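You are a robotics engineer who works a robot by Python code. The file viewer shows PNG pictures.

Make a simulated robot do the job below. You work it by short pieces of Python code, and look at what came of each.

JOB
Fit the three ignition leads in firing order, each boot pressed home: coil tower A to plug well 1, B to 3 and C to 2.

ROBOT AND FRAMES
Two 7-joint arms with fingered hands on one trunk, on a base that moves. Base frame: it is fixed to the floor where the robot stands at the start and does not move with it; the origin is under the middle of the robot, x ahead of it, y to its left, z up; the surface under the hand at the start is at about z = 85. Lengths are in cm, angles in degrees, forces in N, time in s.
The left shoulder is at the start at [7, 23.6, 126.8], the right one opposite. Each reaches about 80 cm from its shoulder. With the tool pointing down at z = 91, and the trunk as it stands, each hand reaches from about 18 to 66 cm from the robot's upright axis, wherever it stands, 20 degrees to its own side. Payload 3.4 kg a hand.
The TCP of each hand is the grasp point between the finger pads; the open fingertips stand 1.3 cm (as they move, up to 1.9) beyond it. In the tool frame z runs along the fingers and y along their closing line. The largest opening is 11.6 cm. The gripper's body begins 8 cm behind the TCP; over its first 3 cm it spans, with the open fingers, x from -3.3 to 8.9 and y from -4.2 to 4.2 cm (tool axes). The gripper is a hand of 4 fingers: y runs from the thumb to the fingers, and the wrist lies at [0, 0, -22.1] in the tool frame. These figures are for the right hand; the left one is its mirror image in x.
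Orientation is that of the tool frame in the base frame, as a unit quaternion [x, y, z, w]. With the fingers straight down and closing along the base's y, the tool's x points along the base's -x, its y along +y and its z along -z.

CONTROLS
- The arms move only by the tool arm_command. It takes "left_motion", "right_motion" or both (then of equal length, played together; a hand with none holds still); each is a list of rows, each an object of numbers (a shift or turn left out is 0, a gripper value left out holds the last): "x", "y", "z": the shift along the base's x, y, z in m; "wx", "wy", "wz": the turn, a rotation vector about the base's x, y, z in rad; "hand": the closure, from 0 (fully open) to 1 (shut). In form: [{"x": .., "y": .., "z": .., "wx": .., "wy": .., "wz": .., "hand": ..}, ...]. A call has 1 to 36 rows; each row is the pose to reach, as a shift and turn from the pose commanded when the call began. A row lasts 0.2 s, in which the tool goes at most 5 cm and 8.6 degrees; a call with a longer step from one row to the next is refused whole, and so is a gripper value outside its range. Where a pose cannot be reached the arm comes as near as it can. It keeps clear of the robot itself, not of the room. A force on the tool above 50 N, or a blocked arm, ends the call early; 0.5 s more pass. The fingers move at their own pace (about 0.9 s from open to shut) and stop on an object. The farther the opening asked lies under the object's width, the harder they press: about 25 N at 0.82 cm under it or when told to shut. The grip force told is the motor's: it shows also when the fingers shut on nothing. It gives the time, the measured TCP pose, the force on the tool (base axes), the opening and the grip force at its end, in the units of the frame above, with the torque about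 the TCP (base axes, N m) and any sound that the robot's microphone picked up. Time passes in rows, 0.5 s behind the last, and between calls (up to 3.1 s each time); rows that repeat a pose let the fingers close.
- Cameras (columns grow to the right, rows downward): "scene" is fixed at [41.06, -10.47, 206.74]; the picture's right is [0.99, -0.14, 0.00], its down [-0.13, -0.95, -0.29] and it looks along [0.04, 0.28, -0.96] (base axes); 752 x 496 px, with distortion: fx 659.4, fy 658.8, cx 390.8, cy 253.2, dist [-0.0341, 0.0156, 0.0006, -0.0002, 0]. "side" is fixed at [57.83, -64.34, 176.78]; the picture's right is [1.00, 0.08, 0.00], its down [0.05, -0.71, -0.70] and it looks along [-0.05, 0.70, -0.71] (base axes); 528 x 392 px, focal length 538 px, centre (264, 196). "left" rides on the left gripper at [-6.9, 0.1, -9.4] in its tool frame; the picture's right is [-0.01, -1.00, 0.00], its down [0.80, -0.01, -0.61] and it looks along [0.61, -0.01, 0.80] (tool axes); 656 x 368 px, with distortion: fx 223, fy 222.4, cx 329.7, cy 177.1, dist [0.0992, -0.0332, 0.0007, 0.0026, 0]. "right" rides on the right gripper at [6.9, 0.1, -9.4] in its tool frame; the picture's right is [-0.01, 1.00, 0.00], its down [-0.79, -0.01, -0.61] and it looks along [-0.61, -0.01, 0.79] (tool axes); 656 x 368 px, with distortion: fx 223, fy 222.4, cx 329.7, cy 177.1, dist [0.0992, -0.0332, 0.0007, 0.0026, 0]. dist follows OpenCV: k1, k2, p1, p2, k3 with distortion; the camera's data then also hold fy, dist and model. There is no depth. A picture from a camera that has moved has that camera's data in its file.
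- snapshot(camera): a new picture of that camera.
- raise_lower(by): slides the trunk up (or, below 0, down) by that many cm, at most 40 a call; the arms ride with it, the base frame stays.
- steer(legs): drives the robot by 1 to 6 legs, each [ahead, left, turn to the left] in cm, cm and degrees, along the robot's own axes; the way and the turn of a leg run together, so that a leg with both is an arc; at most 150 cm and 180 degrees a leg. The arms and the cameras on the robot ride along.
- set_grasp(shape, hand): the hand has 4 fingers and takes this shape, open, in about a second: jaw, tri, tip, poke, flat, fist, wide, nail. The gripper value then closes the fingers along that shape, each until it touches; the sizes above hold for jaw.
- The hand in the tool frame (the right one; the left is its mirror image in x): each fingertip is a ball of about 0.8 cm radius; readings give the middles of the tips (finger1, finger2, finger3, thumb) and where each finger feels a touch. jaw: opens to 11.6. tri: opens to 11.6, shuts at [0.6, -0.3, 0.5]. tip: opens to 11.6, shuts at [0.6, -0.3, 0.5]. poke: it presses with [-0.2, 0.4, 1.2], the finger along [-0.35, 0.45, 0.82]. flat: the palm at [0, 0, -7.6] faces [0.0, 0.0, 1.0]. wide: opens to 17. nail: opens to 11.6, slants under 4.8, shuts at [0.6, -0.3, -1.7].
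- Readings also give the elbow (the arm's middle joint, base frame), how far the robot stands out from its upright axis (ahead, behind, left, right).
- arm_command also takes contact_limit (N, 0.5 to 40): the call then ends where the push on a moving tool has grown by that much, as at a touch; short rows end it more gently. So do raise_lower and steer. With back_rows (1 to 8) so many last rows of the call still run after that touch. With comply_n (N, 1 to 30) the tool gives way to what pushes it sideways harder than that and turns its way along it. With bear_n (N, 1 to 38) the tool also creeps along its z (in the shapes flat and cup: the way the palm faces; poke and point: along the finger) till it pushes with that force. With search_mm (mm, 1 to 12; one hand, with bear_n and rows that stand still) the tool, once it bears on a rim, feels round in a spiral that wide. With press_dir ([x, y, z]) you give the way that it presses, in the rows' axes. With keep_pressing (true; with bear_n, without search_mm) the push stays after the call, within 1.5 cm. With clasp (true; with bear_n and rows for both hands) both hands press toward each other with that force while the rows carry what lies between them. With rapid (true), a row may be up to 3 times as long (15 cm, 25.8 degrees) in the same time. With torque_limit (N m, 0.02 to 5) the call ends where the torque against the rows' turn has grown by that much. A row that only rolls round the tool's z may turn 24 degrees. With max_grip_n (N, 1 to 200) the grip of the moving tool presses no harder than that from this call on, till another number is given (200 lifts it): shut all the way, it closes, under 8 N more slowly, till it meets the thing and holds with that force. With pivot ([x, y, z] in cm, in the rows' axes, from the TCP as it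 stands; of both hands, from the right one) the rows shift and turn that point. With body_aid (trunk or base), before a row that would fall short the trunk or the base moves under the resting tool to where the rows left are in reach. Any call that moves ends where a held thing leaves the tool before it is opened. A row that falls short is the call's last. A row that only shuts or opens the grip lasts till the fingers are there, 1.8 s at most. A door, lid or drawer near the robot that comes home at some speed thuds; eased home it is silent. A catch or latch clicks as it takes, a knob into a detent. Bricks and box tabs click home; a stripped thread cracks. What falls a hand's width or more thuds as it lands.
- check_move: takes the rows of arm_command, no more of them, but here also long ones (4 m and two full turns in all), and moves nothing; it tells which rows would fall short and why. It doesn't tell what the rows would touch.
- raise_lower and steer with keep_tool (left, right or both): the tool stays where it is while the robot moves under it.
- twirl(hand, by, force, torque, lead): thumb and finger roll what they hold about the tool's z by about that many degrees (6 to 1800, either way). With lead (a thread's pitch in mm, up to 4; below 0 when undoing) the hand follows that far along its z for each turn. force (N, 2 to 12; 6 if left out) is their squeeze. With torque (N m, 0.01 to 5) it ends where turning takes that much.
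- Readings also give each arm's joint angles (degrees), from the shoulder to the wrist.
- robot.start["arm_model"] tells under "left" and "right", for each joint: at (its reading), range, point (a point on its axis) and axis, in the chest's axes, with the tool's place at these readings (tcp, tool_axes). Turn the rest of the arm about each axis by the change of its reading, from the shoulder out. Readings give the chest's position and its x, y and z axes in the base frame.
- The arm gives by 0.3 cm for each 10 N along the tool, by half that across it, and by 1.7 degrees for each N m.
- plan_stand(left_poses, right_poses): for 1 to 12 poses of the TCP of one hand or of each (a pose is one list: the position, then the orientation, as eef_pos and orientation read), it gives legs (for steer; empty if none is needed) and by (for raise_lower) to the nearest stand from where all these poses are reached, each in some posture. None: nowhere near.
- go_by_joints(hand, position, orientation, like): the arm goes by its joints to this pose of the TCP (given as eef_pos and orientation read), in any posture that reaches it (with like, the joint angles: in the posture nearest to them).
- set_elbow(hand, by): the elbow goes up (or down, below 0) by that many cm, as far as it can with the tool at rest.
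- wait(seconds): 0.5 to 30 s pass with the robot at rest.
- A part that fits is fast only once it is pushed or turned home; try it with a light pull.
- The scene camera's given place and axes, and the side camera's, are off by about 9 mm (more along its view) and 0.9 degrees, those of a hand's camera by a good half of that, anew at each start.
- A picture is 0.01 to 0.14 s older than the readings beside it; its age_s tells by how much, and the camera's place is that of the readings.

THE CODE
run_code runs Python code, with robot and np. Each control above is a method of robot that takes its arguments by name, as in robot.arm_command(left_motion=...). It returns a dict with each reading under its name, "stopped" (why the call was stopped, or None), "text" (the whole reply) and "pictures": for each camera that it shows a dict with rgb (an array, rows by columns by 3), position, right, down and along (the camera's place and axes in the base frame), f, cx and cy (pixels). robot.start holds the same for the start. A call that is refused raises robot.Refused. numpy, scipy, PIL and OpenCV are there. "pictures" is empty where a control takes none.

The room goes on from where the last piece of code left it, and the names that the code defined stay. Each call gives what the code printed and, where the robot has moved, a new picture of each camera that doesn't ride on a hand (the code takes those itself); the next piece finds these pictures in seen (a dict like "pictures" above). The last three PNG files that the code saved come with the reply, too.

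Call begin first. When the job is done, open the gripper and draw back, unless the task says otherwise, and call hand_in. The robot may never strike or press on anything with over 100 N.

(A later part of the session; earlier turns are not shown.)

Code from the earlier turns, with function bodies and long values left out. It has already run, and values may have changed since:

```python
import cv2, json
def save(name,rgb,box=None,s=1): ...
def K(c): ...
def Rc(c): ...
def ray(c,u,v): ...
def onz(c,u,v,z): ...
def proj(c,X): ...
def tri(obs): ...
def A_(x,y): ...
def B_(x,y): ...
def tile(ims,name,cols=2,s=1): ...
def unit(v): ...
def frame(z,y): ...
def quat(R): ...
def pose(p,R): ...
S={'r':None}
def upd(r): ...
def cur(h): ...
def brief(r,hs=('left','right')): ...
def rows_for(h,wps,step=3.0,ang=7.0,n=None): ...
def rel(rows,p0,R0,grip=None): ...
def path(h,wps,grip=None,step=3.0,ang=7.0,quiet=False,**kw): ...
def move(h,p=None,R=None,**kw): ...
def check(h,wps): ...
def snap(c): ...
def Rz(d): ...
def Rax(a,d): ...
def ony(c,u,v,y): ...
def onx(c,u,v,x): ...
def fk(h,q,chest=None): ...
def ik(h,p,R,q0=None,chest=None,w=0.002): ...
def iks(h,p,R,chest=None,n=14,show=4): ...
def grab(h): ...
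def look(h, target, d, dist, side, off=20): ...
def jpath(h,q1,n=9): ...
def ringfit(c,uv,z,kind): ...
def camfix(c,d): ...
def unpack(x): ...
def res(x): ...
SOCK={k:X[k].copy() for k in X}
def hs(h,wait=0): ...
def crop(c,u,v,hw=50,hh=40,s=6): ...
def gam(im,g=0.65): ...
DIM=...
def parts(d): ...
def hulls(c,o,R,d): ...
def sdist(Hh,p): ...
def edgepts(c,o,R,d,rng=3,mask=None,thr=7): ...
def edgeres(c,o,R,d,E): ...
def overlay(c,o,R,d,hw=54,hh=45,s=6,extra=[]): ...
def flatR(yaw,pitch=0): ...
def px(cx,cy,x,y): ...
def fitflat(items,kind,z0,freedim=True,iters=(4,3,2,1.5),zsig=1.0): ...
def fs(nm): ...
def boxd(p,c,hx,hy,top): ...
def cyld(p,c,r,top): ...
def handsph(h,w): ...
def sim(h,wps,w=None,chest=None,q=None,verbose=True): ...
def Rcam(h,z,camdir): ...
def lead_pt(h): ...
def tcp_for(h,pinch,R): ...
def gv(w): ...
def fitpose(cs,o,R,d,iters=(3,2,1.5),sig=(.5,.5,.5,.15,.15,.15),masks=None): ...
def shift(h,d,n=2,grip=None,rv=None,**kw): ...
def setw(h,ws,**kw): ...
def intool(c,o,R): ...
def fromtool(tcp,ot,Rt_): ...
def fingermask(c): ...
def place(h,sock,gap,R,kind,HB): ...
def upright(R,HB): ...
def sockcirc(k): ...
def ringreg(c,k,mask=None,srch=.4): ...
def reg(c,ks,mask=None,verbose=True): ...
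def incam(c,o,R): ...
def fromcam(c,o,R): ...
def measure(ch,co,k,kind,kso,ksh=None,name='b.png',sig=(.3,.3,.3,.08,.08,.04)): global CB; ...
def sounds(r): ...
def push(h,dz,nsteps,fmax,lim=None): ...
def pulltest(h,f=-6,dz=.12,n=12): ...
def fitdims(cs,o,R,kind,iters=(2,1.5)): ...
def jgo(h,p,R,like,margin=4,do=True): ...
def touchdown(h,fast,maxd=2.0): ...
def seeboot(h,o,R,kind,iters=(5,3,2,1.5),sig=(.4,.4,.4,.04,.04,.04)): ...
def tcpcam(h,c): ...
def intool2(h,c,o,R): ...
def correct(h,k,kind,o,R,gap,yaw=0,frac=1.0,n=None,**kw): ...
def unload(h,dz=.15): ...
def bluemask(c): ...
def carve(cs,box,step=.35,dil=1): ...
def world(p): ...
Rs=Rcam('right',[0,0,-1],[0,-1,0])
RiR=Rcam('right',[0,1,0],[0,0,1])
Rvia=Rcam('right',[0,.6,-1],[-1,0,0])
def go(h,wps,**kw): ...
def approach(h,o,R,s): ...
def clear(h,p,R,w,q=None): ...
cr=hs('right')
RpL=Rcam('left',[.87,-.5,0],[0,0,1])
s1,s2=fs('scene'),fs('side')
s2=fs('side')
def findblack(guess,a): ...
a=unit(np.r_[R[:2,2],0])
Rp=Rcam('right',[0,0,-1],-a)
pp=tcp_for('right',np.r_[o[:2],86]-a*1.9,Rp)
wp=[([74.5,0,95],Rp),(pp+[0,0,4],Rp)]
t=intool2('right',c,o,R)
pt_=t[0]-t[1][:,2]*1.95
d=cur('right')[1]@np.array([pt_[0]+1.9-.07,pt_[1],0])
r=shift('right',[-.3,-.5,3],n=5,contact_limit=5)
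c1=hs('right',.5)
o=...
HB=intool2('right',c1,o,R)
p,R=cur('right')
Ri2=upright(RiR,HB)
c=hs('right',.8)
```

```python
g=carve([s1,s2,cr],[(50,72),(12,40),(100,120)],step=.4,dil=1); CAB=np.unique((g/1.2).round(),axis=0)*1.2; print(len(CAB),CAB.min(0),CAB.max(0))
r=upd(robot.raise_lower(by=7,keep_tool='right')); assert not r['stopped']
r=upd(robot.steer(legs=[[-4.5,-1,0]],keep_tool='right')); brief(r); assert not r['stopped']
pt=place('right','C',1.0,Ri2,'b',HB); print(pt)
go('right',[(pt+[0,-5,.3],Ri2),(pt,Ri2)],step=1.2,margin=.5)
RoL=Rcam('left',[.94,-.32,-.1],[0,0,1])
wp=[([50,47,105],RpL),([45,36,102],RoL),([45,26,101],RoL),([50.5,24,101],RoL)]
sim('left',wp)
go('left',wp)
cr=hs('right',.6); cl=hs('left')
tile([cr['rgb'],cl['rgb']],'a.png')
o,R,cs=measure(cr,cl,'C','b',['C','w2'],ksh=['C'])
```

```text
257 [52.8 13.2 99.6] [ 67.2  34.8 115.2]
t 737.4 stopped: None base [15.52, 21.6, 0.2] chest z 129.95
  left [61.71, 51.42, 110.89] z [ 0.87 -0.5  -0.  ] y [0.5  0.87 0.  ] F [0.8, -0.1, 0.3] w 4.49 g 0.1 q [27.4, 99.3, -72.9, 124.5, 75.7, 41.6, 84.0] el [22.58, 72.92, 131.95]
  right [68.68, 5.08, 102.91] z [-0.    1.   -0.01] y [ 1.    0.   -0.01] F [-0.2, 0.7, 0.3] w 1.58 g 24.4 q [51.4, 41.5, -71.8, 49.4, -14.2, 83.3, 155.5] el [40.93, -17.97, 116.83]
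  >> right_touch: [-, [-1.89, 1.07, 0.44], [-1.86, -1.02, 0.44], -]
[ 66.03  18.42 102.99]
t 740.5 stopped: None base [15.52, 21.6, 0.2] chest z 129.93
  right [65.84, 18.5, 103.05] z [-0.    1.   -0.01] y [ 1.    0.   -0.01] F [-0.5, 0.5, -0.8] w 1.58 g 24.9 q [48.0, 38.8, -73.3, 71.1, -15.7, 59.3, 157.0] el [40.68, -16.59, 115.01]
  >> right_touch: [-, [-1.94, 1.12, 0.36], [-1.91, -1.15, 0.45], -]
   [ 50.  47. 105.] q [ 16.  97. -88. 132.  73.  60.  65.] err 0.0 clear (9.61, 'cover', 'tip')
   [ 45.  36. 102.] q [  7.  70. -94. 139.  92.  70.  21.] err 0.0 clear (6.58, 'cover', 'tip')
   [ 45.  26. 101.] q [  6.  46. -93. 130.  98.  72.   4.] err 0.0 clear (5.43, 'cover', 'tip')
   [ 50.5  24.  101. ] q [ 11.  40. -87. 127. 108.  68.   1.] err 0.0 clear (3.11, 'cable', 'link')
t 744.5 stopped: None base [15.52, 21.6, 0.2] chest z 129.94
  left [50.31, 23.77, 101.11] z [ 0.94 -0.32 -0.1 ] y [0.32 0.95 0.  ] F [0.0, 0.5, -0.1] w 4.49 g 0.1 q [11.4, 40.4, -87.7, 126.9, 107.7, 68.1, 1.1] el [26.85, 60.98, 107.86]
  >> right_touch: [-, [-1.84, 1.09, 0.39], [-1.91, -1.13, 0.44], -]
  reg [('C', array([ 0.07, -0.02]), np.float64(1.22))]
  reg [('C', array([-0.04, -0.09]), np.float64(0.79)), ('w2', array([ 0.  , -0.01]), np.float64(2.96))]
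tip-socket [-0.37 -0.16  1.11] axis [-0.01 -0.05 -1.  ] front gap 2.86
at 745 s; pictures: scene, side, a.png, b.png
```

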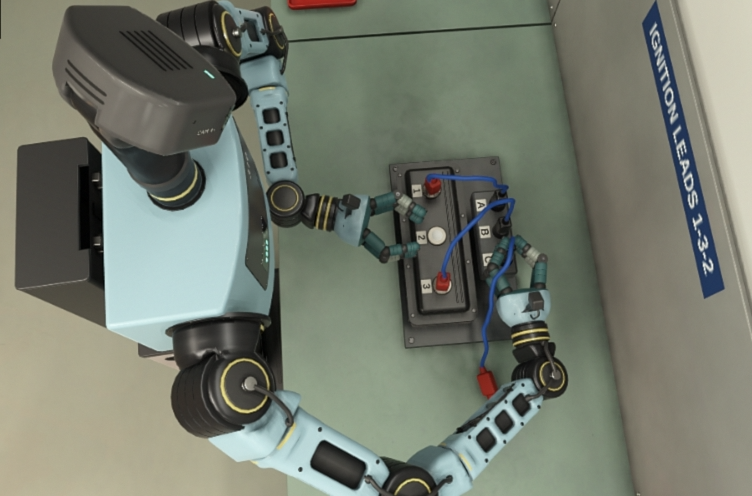

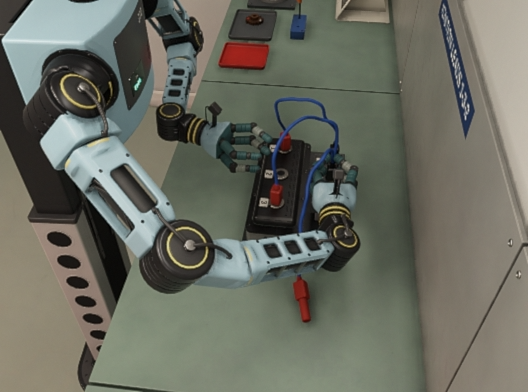

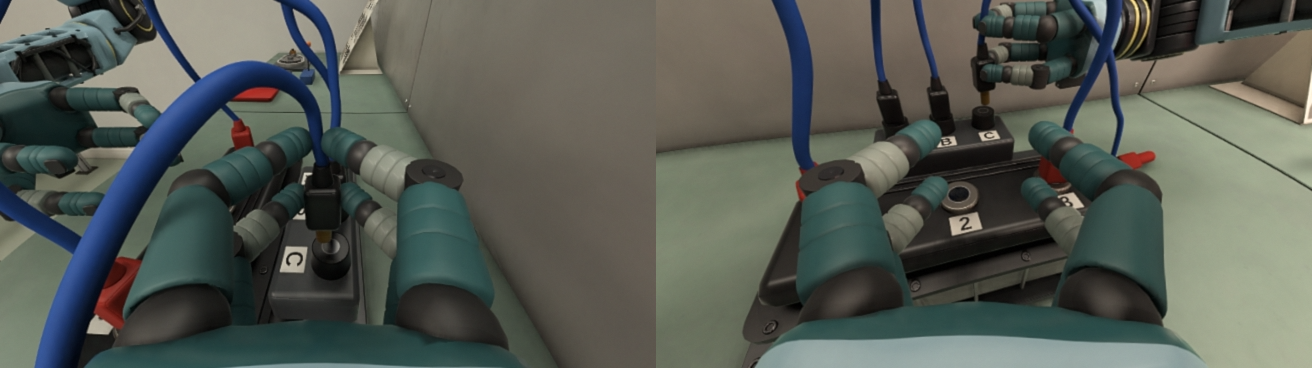

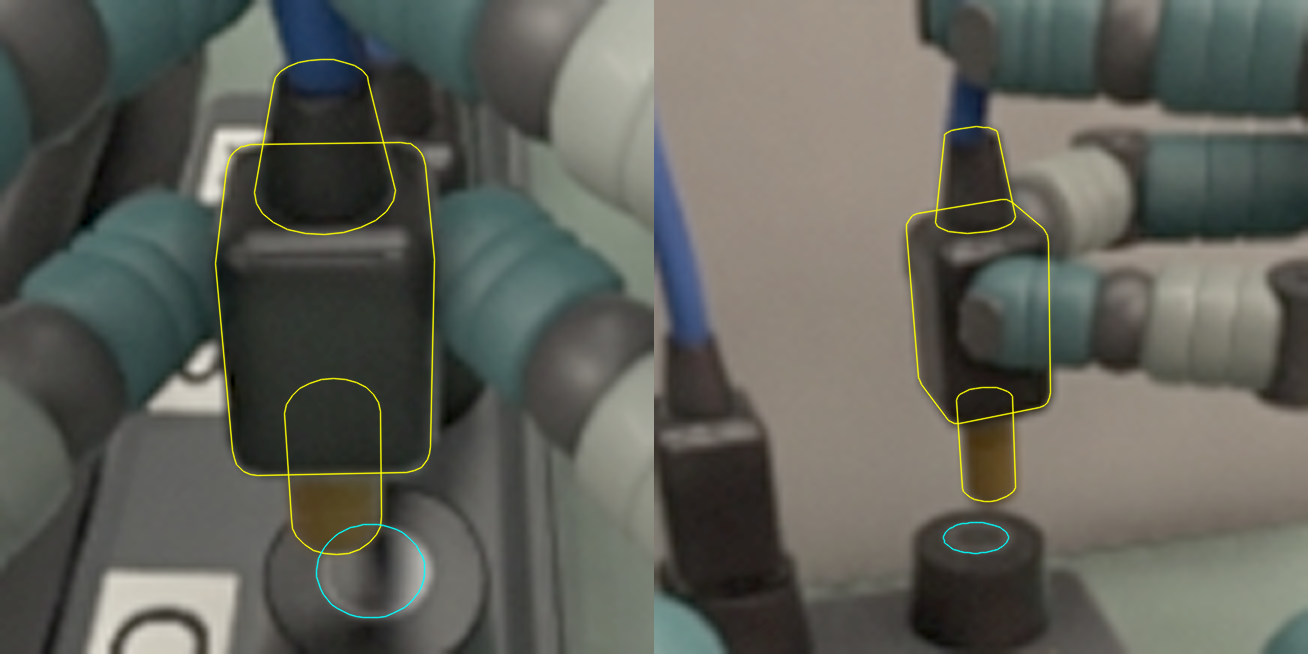

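```python
CB=incam(cs[0],o,R)
r=correct('right','C','b',o+[-.04,.02,0],R,0.45,frac=.8); brief(r,['right'])
cr=hs('right',.6); cl=hs('left')
o,R,cs=measure(cr,cl,'C','b',['w2'],ksh=['C'])
```

```text
shift [ 0.39 -0.1  -0.68] rot [ 2.46 -0.25  0.  ]
t 746.0 stopped: None base [15.52, 21.6, 0.2] chest z 129.93
  right [66.27, 18.17, 102.36] z [0.   1.   0.03] y [ 1. -0. -0.] F [0.1, -0.1, -1.1] w 1.58 g 25.1 q [46.8, 36.3, -72.2, 66.4, -14.3, 62.5, 154.3] el [40.85, -15.62, 114.41]
  >> right_touch: [-, [-1.9, 1.13, 0.38], [-1.97, -1.1, 0.42], -]
  reg [('C', array([0.13, 0.08]), np.float64(1.13))]
  reg [('w2', array([ 0.01, -0.03]), np.float64(2.98))]
tip-socket [ 0.02 -0.13  0.43] axis [-0.01 -0.02 -1.  ] front gap 2.18
at 747 s; pictures: scene, side, b.png
```

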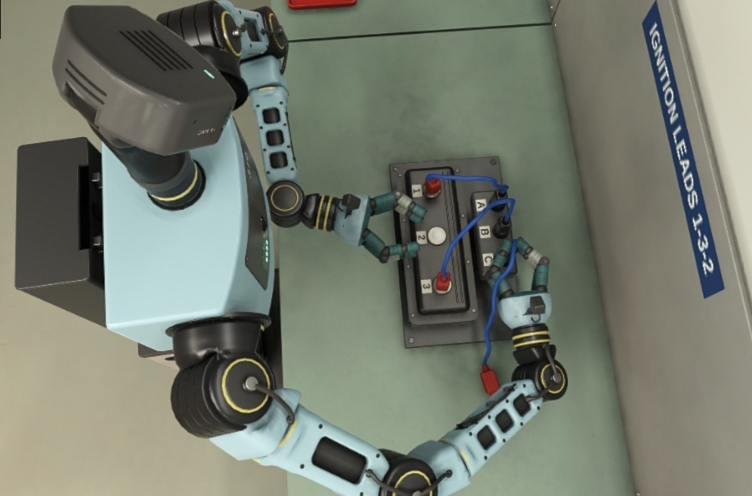

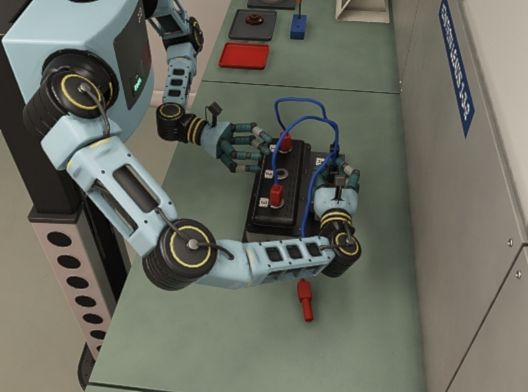

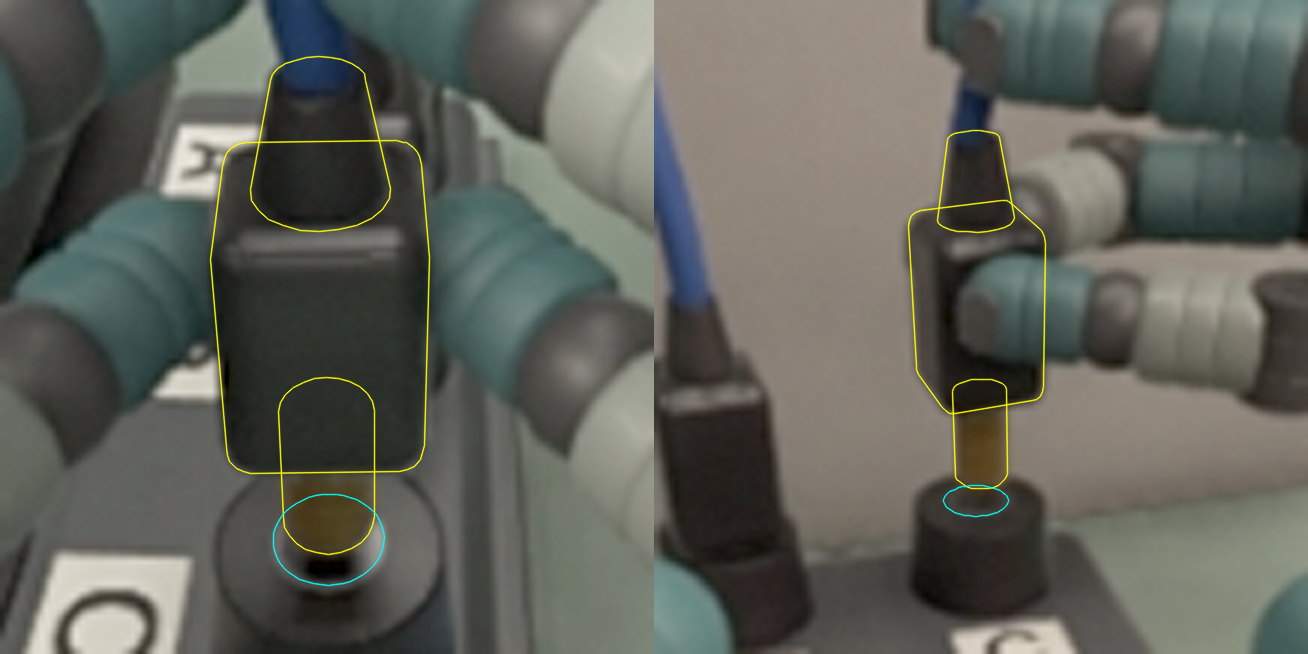

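```python
shift('right',[0,.04,-.15],n=1)
z0=cur('right')[0][2]
r=push('right',.25,9,7,lim=12)
assert z0-cur('right')[0][2]>1.1
r=push('right',.2,6,26)
if sounds(r):
    r=push('right',.15,5,17)
    unload('right'); r=pulltest('right',f=-5)
    r=push('right',.2,8,13); unload('right')
cr=hs('right'); cl=hs('left')
tile([gam(crop(cr,325,210,54,54)),gam(crop(cl,*proj(cl,SOCK['C']+[0,2,1.5])[0].round(),54,54))],'b.png')
```

```text
0.25 [66.23, 18.29, 101.88] [-0.11 -0.29 -0.64] [0.05, -0.01, 0.0] 1.58 25.0  []
0.5 [66.35, 18.26, 101.7] [-0.04  0.28 -0.19] [0.07, 0.0, -0.02] 1.58 25.0  []
0.75 [66.33, 18.26, 101.46] [ 0.53 -0.1   0.82] [0.06, -0.03, 0.01] 1.57 25.4  []
1.0 [66.2, 18.25, 101.38] [ 0.41 -0.01  3.24] [0.04, 0.0, 0.02] 1.57 25.0  []
1.25 [66.21, 18.27, 101.0] [-0.58  0.22  3.28] [0.06, -0.04, -0.01] 1.57 25.3  []
1.5 [66.24, 18.27, 100.89] [-0.47  0.19  3.59] [0.07, 0.02, -0.01] 1.57 25.0  []
1.75 [66.2, 18.36, 100.77] [-0.81 -0.6   7.75] [0.05, 0.05, -0.01] 1.57 25.2  []
0.2 [66.25, 18.34, 100.72] [-0.54 -0.73 10.08] [0.08, 0.03, -0.05] 1.57 24.8  []
0.4 [66.31, 18.27, 100.56] [-0.64 -1.1  13.38] [0.07, 0.0, 0.01] 1.57 25.2  []
0.6 [66.24, 18.36, 100.22] [-0.96 -0.97 11.77] [0.07, 0.04, -0.03] 1.57 24.8  ['heard: snap']
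0.15 [66.24, 18.3, 100.18] [ 0.28 -0.72 12.93] [0.09, -0.04, 0.0] 1.57 25.5  []
0.3 [66.25, 18.31, 100.16] [-0.99 -1.99 15.63] [0.08, -0.08, 0.0] 1.57 25.1  []
0.45 [66.25, 18.31, 100.15] [-0.84 -2.47 18.05] [0.08, 0.03, -0.01] 1.57 25.1  []
unloaded [-0.84, -1.91, -0.21] [66.25, 18.34, 100.2]
 up 0.12 100.22 [-1.45 -1.55 -4.45] []
 up 0.24 100.24 [-2.2  -0.94 -9.73] []
0.2 [66.31, 18.19, 100.22] [-1.89 -0.4  -5.9 ] [0.02, 0.01, 0.0] 1.57 24.5  []
0.4 [66.22, 18.23, 100.18] [-0.85 -0.17  2.4 ] [0.04, 0.02, 0.0] 1.57 24.6  []
0.6 [66.21, 18.24, 100.15] [-0.95 -0.5   8.37] [0.11, 0.05, 0.0] 1.57 25.2  []
0.8 [66.21, 18.25, 100.13] [-1.73 -2.   12.02] [0.09, 0.07, 0.0] 1.57 25.0  []
1.0 [66.21, 18.31, 100.15] [-2.   -2.5  16.64] [0.08, 0.01, 0.01] 1.57 25.1  []
unloaded [-0.84, -0.02, 1.79] [66.32, 18.21, 100.2]
at 776 s; pictures: scene, side, b.png
```

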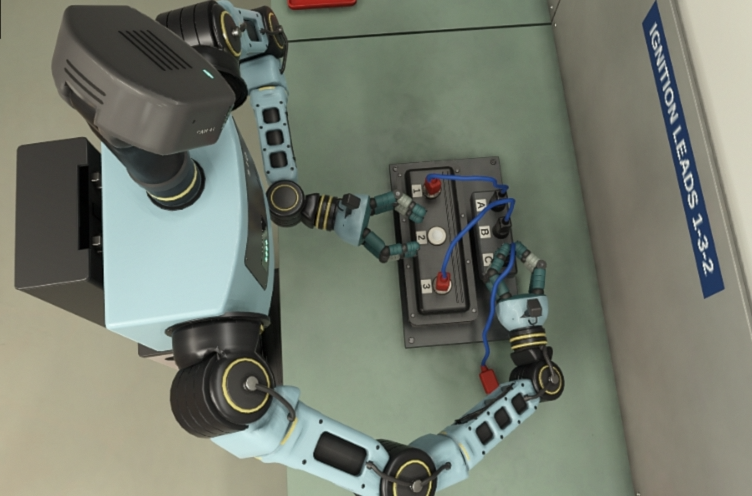

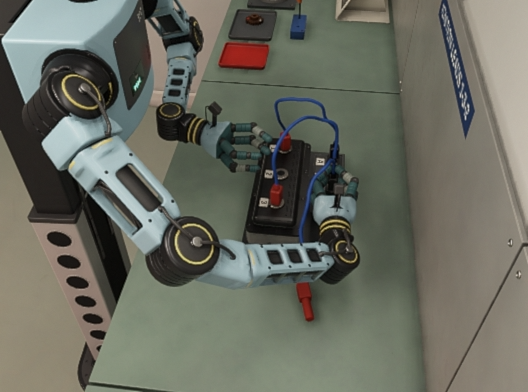

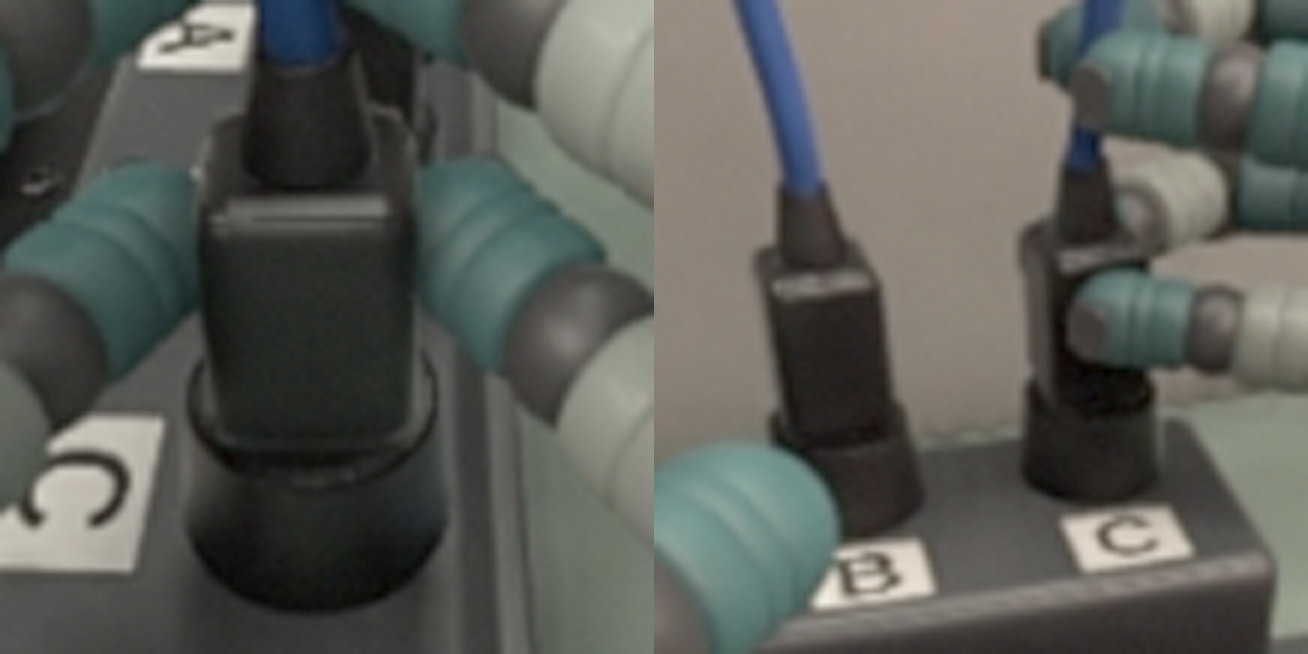

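```python
setw('right',[1.5,2.2,3,3.8,3.8])
r=shift('right',[0,-4,.3],n=5,contact_limit=4); brief(r,['right']); assert not r['stopped']
FITTED=['A','w1','B','w3','C']
go('left',[([45,26,102],RoL),([45,36,104],RoL),([52,48,110],RpL)])
r=upd(robot.raise_lower(by=-6,keep_tool='right')); assert not r['stopped']
go('right',[([71,9,101.5],None),([71,2,105],None)],step=1.5,contact_limit=5)
cr=hs('right',.5); save('a.png',cr['rgb'],None,2)
```

```text
t 778.4 stopped: None base [15.52, 21.6, 0.2] chest z 130.03
  right [66.35, 18.27, 100.15] z [0.01 1.   0.03] y [ 1.   -0.01 -0.  ] F [-0.24, -0.21, 0.71] w 3.63 g 0.1 q [45.6, 33.3, -72.5, 60.9, -14.4, 64.9, 151.8] el [40.85, -14.26, 113.47]
  tips [[1.89, 2.67, 0.49], [-1.84, 2.67, 0.53], [-1.9, -2.77, 0.45], [1.85, -2.69, 0.49]]
t 780.8 stopped: None base [15.52, 21.6, 0.2] chest z 130.03
  right [66.31, 14.28, 100.49] z [0.   1.   0.03] y [ 1. -0. -0.] F [-0.4, -0.1, 0.7] w 3.63 g 0.0 q [45.6, 37.3, -71.8, 60.3, -13.7, 69.4, 151.8] el [40.51, -15.98, 113.94]
OFF TARGET [ 52.  48. 110.]
t 783.4 stopped: None base [15.52, 21.6, 0.2] chest z 129.86
  left [46.65, 38.73, 105.08] z [ 0.93 -0.36 -0.07] y [ 0.36  0.93 -0.  ] F [0.5, 0.2, 0.6] w 4.49 g 0.0 q [9.4, 82.0, -91.7, 144.0, 90.2, 65.9, 28.9] el [23.85, 72.09, 123.38]
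  >> left hand out of reach, approached as far as the arm can: row 8 (row 8: joint 4 at its end (1 is at the shoulder); short by 1.8 cm and 1.0 degrees)
Traceback (most recent call last):
  File "code95", line 5, in <module>
    go('left',[([45,26,102],RoL),([45,36,104],RoL),([52,48,110],RpL)])
    ~~^^^^^^^^^^^^^^^^^^^^^^^^^^^^^^^^^^^^^^^^^^^^^^^^^^^^^^^^^^^^^^^^
  File "code71", line 6, in go
    if r['stopped'] or 'out of reach' in r['text']: raise RuntimeError('move ended early')
                                                    ^^^^^^^^^^^^^^^^^^^^^^^^^^^^^^^^^^^^^^
RuntimeError: move ended early
at 783 s; pictures: scene, side
```

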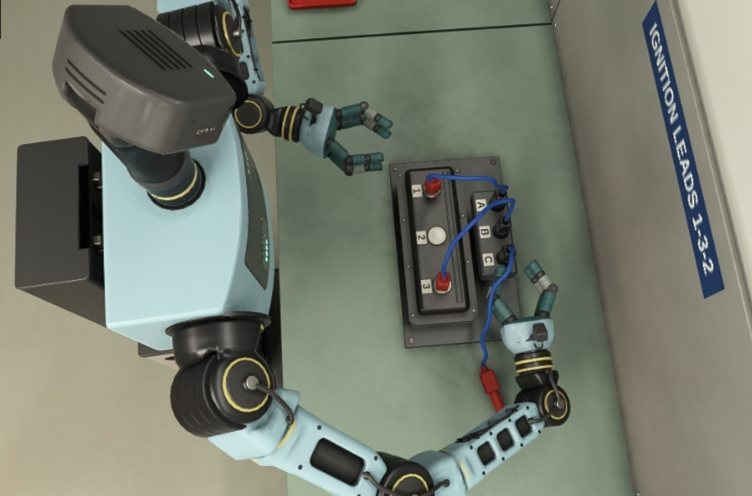

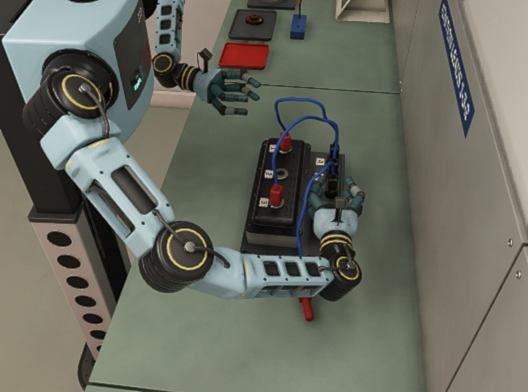

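```python
import inspect
print(cur('right')); print(cur('left'))
```

```text
(array([ 66.23,  14.41, 100.38]), array([[ 0.  ,  1.  ,  0.  ],
       [-0.02, -0.  ,  1.  ],
       [ 1.  , -0.  ,  0.02]]))
(array([ 46.65,  38.73, 105.08]), array([[-0.07,  0.36,  0.93],
       [ 0.02,  0.93, -0.36],
       [-1.  , -0.  , -0.07]]))
at 783 s; pictures: none, as the robot has not moved
```

```python
s=fs('scene'); save('a.png',s['rgb'],None,2)
s2=fs('side'); save('b.png',s2['rgb'],None,2)
c=hs('right'); save('c.png',c['rgb'],None,2)
```

```text
at 783 s; pictures: a.png, b.png, c.png
```

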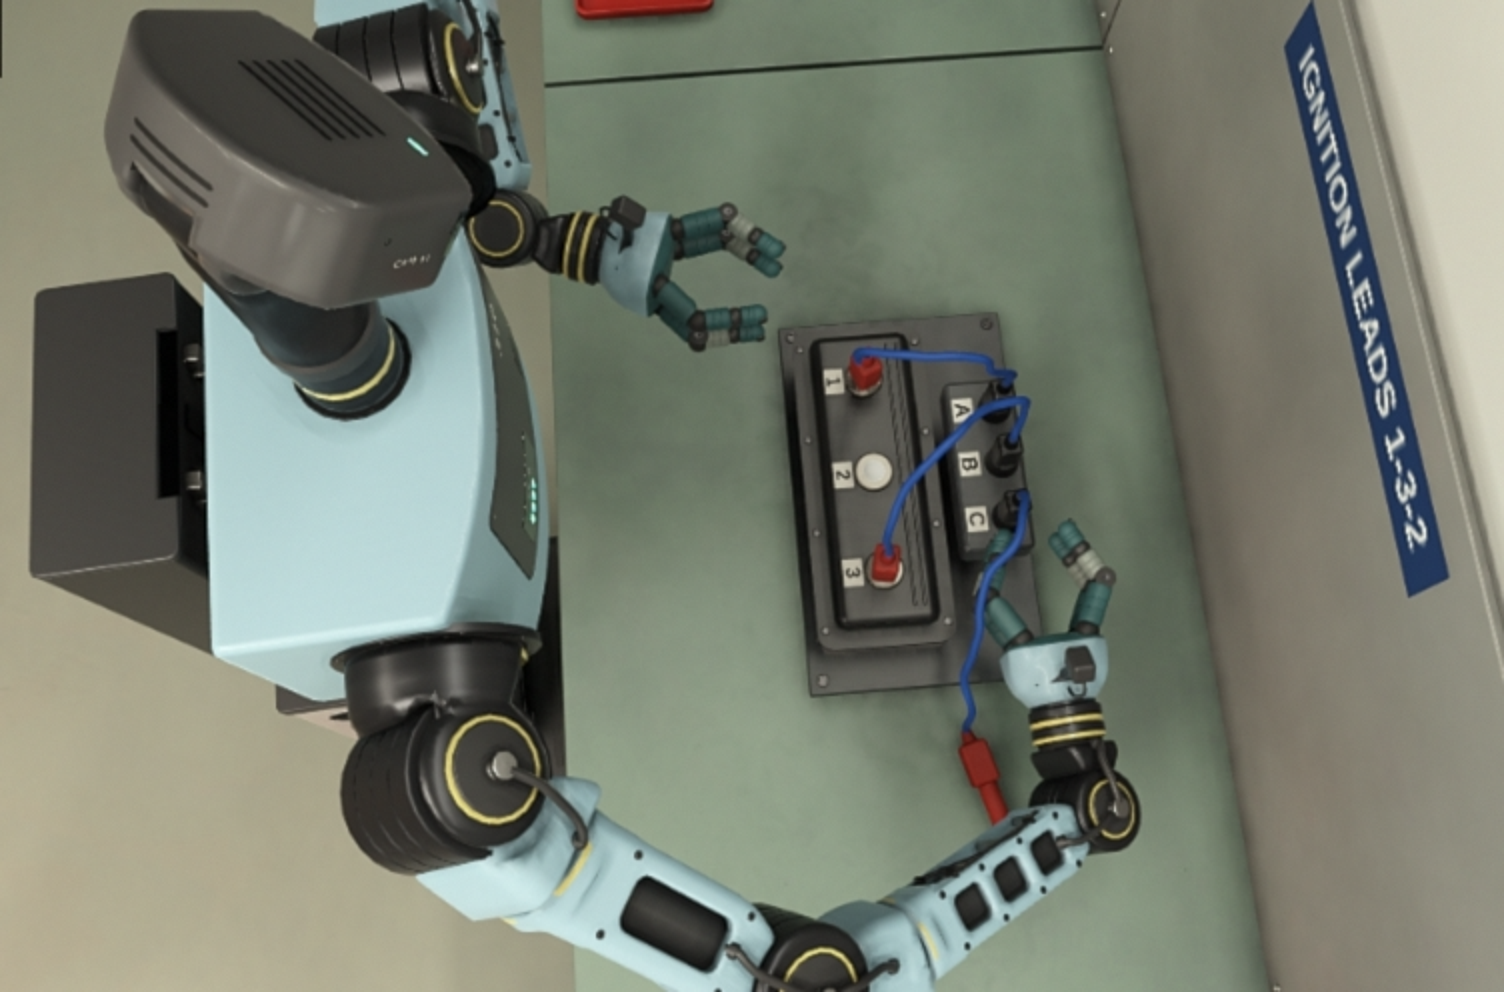

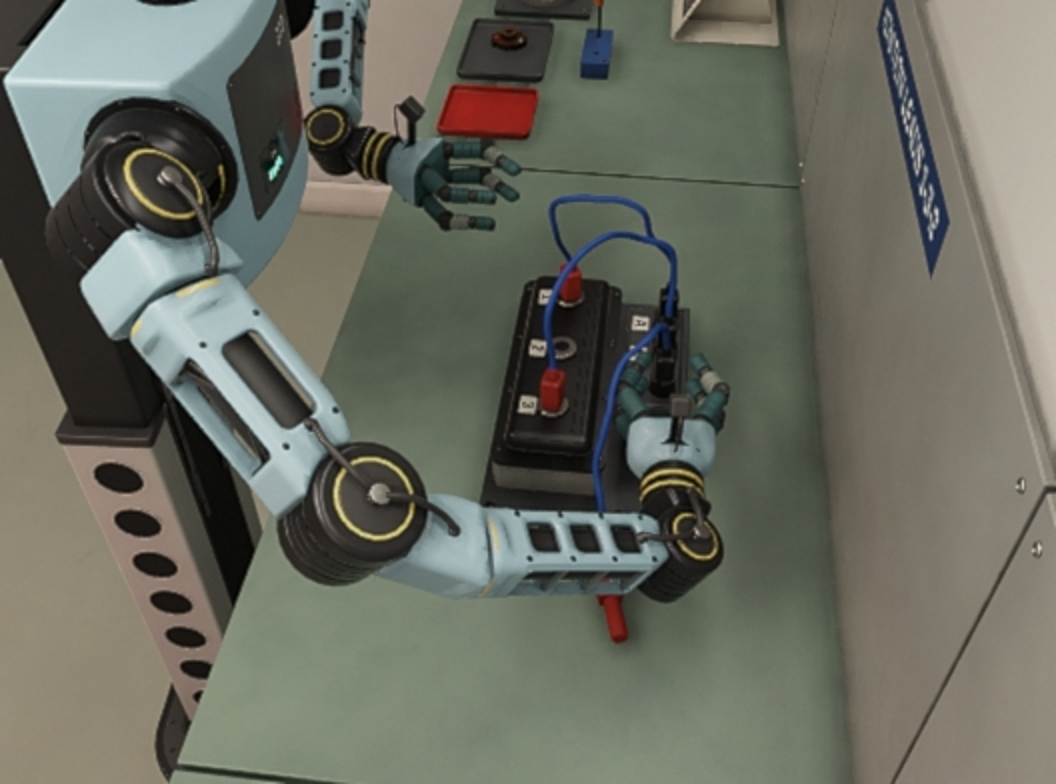

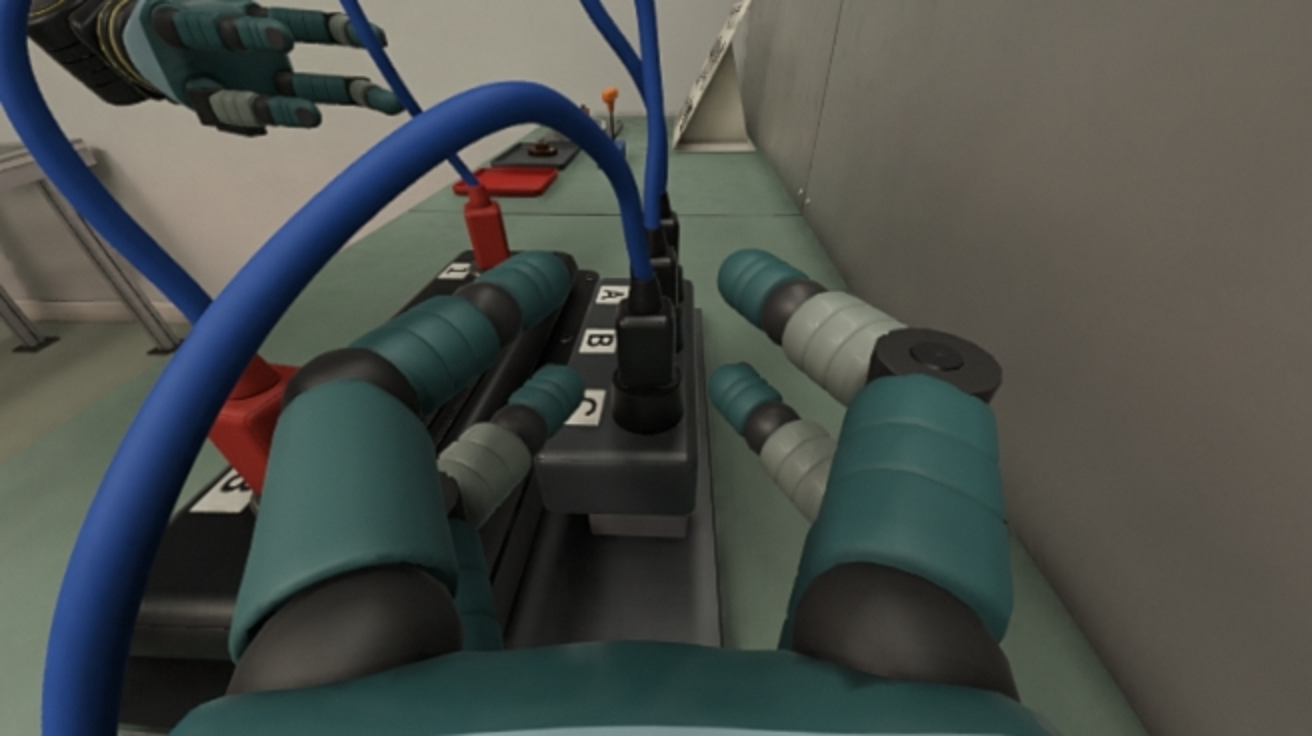

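```python
print(RpL.T, Rvia.T, Rs.T, sep='\n')
sim('left',[((52,46,108),None),((56,50,110),RpL)])
print('right')
sim('right',[((70,11,100.8),None),((71.5,4,104),None)])
print(robot.check_move(right_motion=[dict(x=.037,y=-.034,z=.004),dict(x=.053,y=-.1,z=.036)])['text'])
print(S['r']['right_joint angles'], S['r']['left_joint angles'])
```

```text
[[-0.   -0.   -1.  ]
 [ 0.5   0.87 -0.  ]
 [ 0.87 -0.5   0.  ]]
[[-1.    0.    0.  ]
 [ 0.    0.86  0.51]
 [ 0.    0.51 -0.86]]
[[ 0. -1.  0.]
 [-1. -0. -0.]
 [ 0.  0. -1.]]
   [ 52.  46. 108.] q [ 26.  98. -93. 141.  90.  56.  52.] err 1.15 clear (6.89, 'cable', 'tip')
   [ 56.  50. 110.] q [ 29. 104. -84. 132.  75.  48.  78.] err 0.0 clear (13.12, 'cable', 'tip')
right
   [ 70.   11.  100.8] q [ 52.  29. -72.  38. -14.  83. 153.] err 0.0 clear (5.13, 'bootC', 'tip')
   [ 71.5   4.  104. ] q [ 58.  28. -72.  23. -14.  96. 155.] err 0.0 clear (5.21, 'wall', 'wrist')
every row is in reach
right fingertips at the last pose, as now bent (base frame): [[74.3, 4.8, 106.0], [74.3, 4.9, 102.2], [68.9, 4.9, 102.2], [68.9, 4.8, 106.0]]
[45.7, 37.4, -71.8, 60.4, -13.7, 69.4, 151.9] [9.4, 82.0, -91.7, 144.0, 90.2, 65.9, 28.9]
at 783 s; pictures: scene, side
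```

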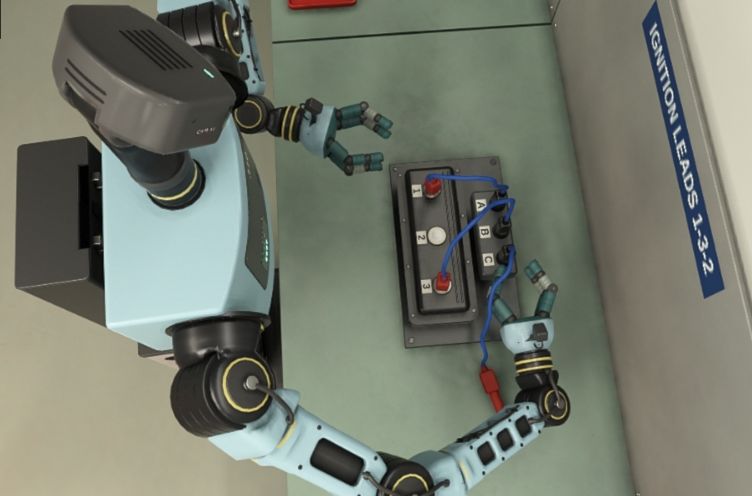

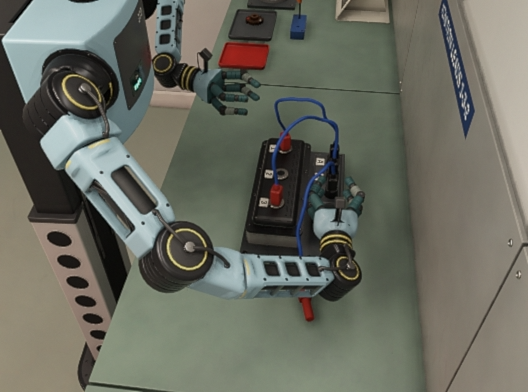

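```python
try:
    go('left',[((54,45,109),RpL),((56,50,111),RpL)])
except Exception as e: print(e)
go('right',[((70,11,100.8),None),((71,5,103),None)],step=1.5)
brief(S['r'])
s=fs('scene'); save('a.png',s['rgb'],(380,150,660,496),3)
c=hs('right'); save('c.png',c['rgb'],None,2)
```

```text
t 785.3 stopped: None base [15.52, 21.6, 0.2] chest z 129.86
  left [55.93, 50.07, 111.0] z [ 0.87 -0.5  -0.  ] y [0.5  0.87 0.  ] F [0.2, -0.1, 0.4] w 4.49 g 0.1 q [20.9, 106.7, -76.4, 133.7, 76.3, 50.2, 77.8] el [21.36, 72.31, 135.23]
t 787.5 stopped: None base [15.52, 21.6, 0.2] chest z 129.85
  right [71.16, 4.88, 102.92] z [0.   1.   0.03] y [ 1. -0. -0.] F [0.2, -0.9, 0.0] w 3.63 g 0.0 q [54.9, 31.2, -71.4, 30.4, -14.3, 92.3, 154.3] el [44.15, -13.47, 116.29]
t 787.5 stopped: None base [15.52, 21.6, 0.2] chest z 129.85
  left [55.92, 50.03, 111.0] z [ 0.87 -0.5  -0.  ] y [0.5  0.87 0.  ] F [-0.2, 0.3, -0.2] w 4.49 g 0.0 q [20.9, 106.7, -76.4, 133.7, 76.3, 50.3, 77.7] el [21.36, 72.31, 135.23]
  right [71.16, 4.88, 102.92] z [0.   1.   0.03] y [ 1. -0. -0.] F [0.2, -0.9, 0.0] w 3.63 g 0.0 q [54.9, 31.2, -71.4, 30.4, -14.3, 92.3, 154.3] el [44.15, -13.47, 116.29]
at 787 s; pictures: scene, side, a.png, c.png
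```

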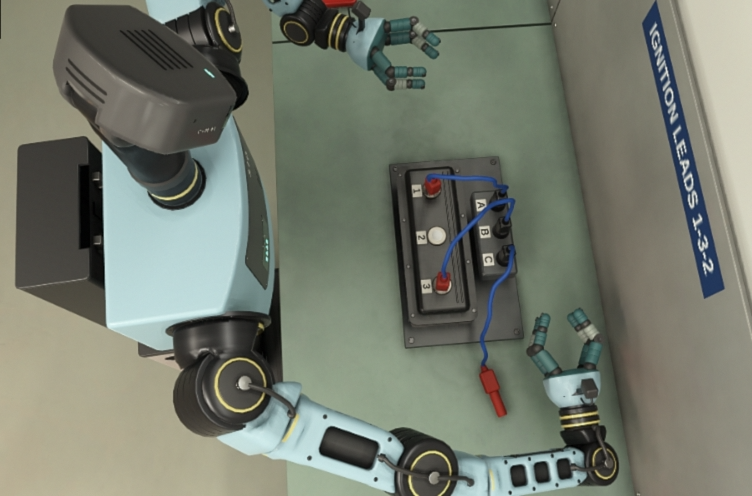

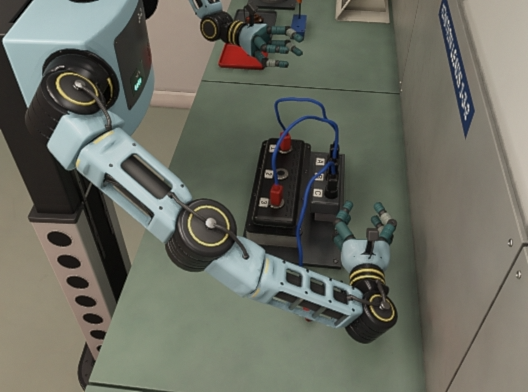

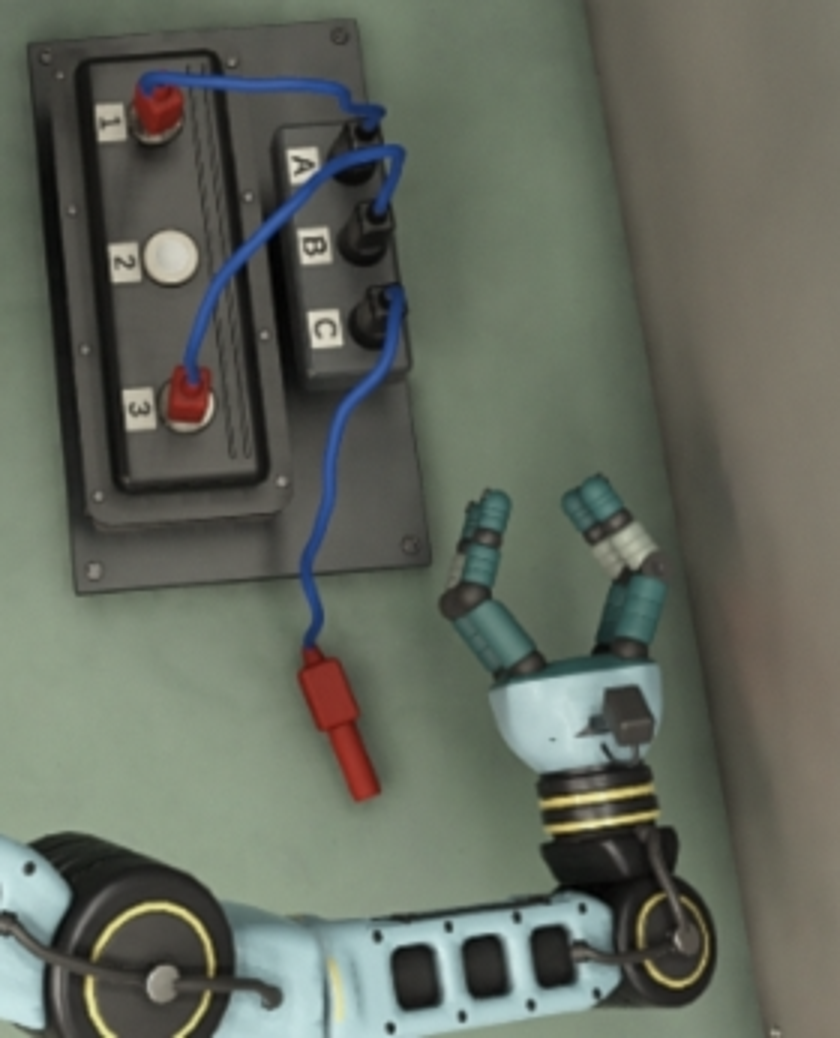

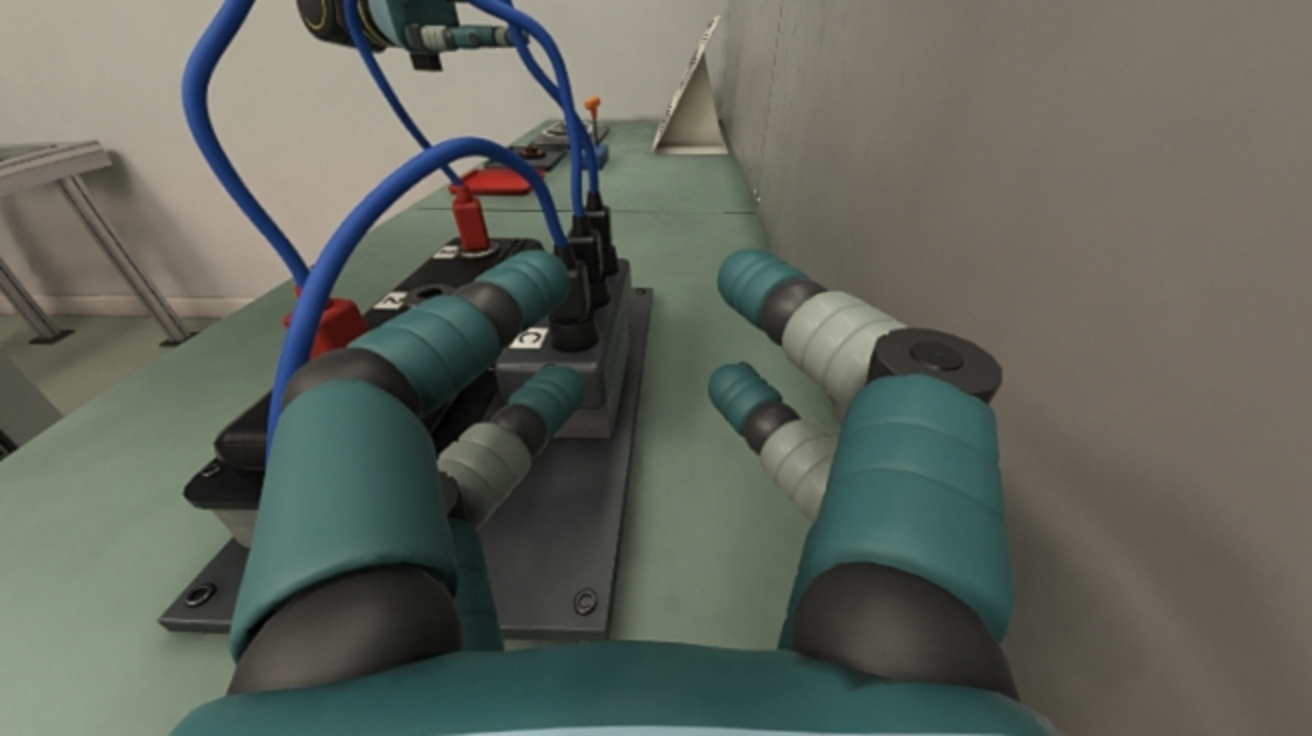

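```python
sim('right',[((70,-1,104),Rax([1,0,0],-25)@RiR if False else None),((68,-6,104),Rvia)])
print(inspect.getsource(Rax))
q1,_=ik('right',np.array([68,-6,104.]),Rvia,np.array(S['r']['right_joint angles']))
sim('right',[((68,-6,104),Rvia),((62,-10,102),Rs)])
s=fs('scene')
print(onz(s,(380+328/3,150+690/3),86.5), onz(s,(380+366/3,150+797/3),86))
print(DIM['r'])
```

```text
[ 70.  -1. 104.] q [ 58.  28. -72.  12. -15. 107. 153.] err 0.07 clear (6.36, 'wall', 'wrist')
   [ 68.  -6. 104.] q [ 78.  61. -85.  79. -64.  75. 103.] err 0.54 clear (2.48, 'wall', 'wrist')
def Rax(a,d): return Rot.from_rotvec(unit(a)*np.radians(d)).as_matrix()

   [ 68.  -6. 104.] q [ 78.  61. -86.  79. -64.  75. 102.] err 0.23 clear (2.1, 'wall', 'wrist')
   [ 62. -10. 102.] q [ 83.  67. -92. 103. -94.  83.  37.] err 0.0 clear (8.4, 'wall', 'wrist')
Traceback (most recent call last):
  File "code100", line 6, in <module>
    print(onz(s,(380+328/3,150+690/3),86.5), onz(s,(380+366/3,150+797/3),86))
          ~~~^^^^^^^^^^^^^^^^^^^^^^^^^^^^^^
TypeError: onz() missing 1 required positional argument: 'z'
at 787 s; pictures: none, as the robot has not moved
```

```python
print(onz(s,380+328/3,150+690/3,86.5), onz(s,380+366/3,150+797/3,86))
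print(DIM['r'])
wps=[((68.5,0,104),None),((64,-5,104),Rvia),((62,-10,102),Rs)]
sim('right',wps)
```

```text
[60.93 -1.06 86.5 ] [62.09 -7.52 86.  ]
{'L': 3.8, 'w': 2.5, 'h': 2.05, 'rp': 0.85, 'Lp': 4.45, 'r1': 0.72, 'r2': 0.42, 'Lc': 1.2}
   [ 68.5   0.  104. ] q [ 53.  40. -71.  37. -13.  95. 155.] err 0.0 clear (7.92, 'wall', 'wrist')
   [ 64.  -5. 104.] q [ 70.  68. -77.  92. -68.  73. 108.] err 0.0 clear (5.07, 'wall', 'wrist')
   [ 62. -10. 102.] q [ 75.  67. -83. 103. -97.  85.  37.] err 0.0 clear (11.34, 'wall', 'wrist')
at 787 s; pictures: none, as the robot has not moved
```

```python
go('right',[((68.5,0,104),None),((64,-5,104),Rvia)])
go('right',[((62,-10,102),Rs)])
s=fs('scene'); save('a.png',s['rgb'],(380,150,660,496),3)
c=hs('right',.5); save('c.png',c['rgb'],None,2)
```

```text
t 791.4 stopped: None base [15.52, 21.6, 0.2] chest z 129.86
  right [63.96, -4.87, 104.22] z [ 0.    0.51 -0.86] y [0.   0.86 0.51] F [0.1, 0.6, 0.1] w 3.7 g 0.1 q [69.6, 68.9, -76.1, 93.8, -68.7, 73.4, 109.1] el [34.87, -25.93, 126.29]
t 794.7 stopped: None base [15.52, 21.6, 0.2] chest z 130.03
  right [61.88, -10.09, 102.01] z [-0. -0. -1.] y [-1. -0.  0.] F [-0.7, 0.3, 0.3] w 3.7 g 0.0 q [74.5, 67.4, -81.7, 104.2, -97.4, 85.6, 36.7] el [35.85, -25.68, 126.78]
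at 795 s; pictures: scene, side, a.png, c.png
```

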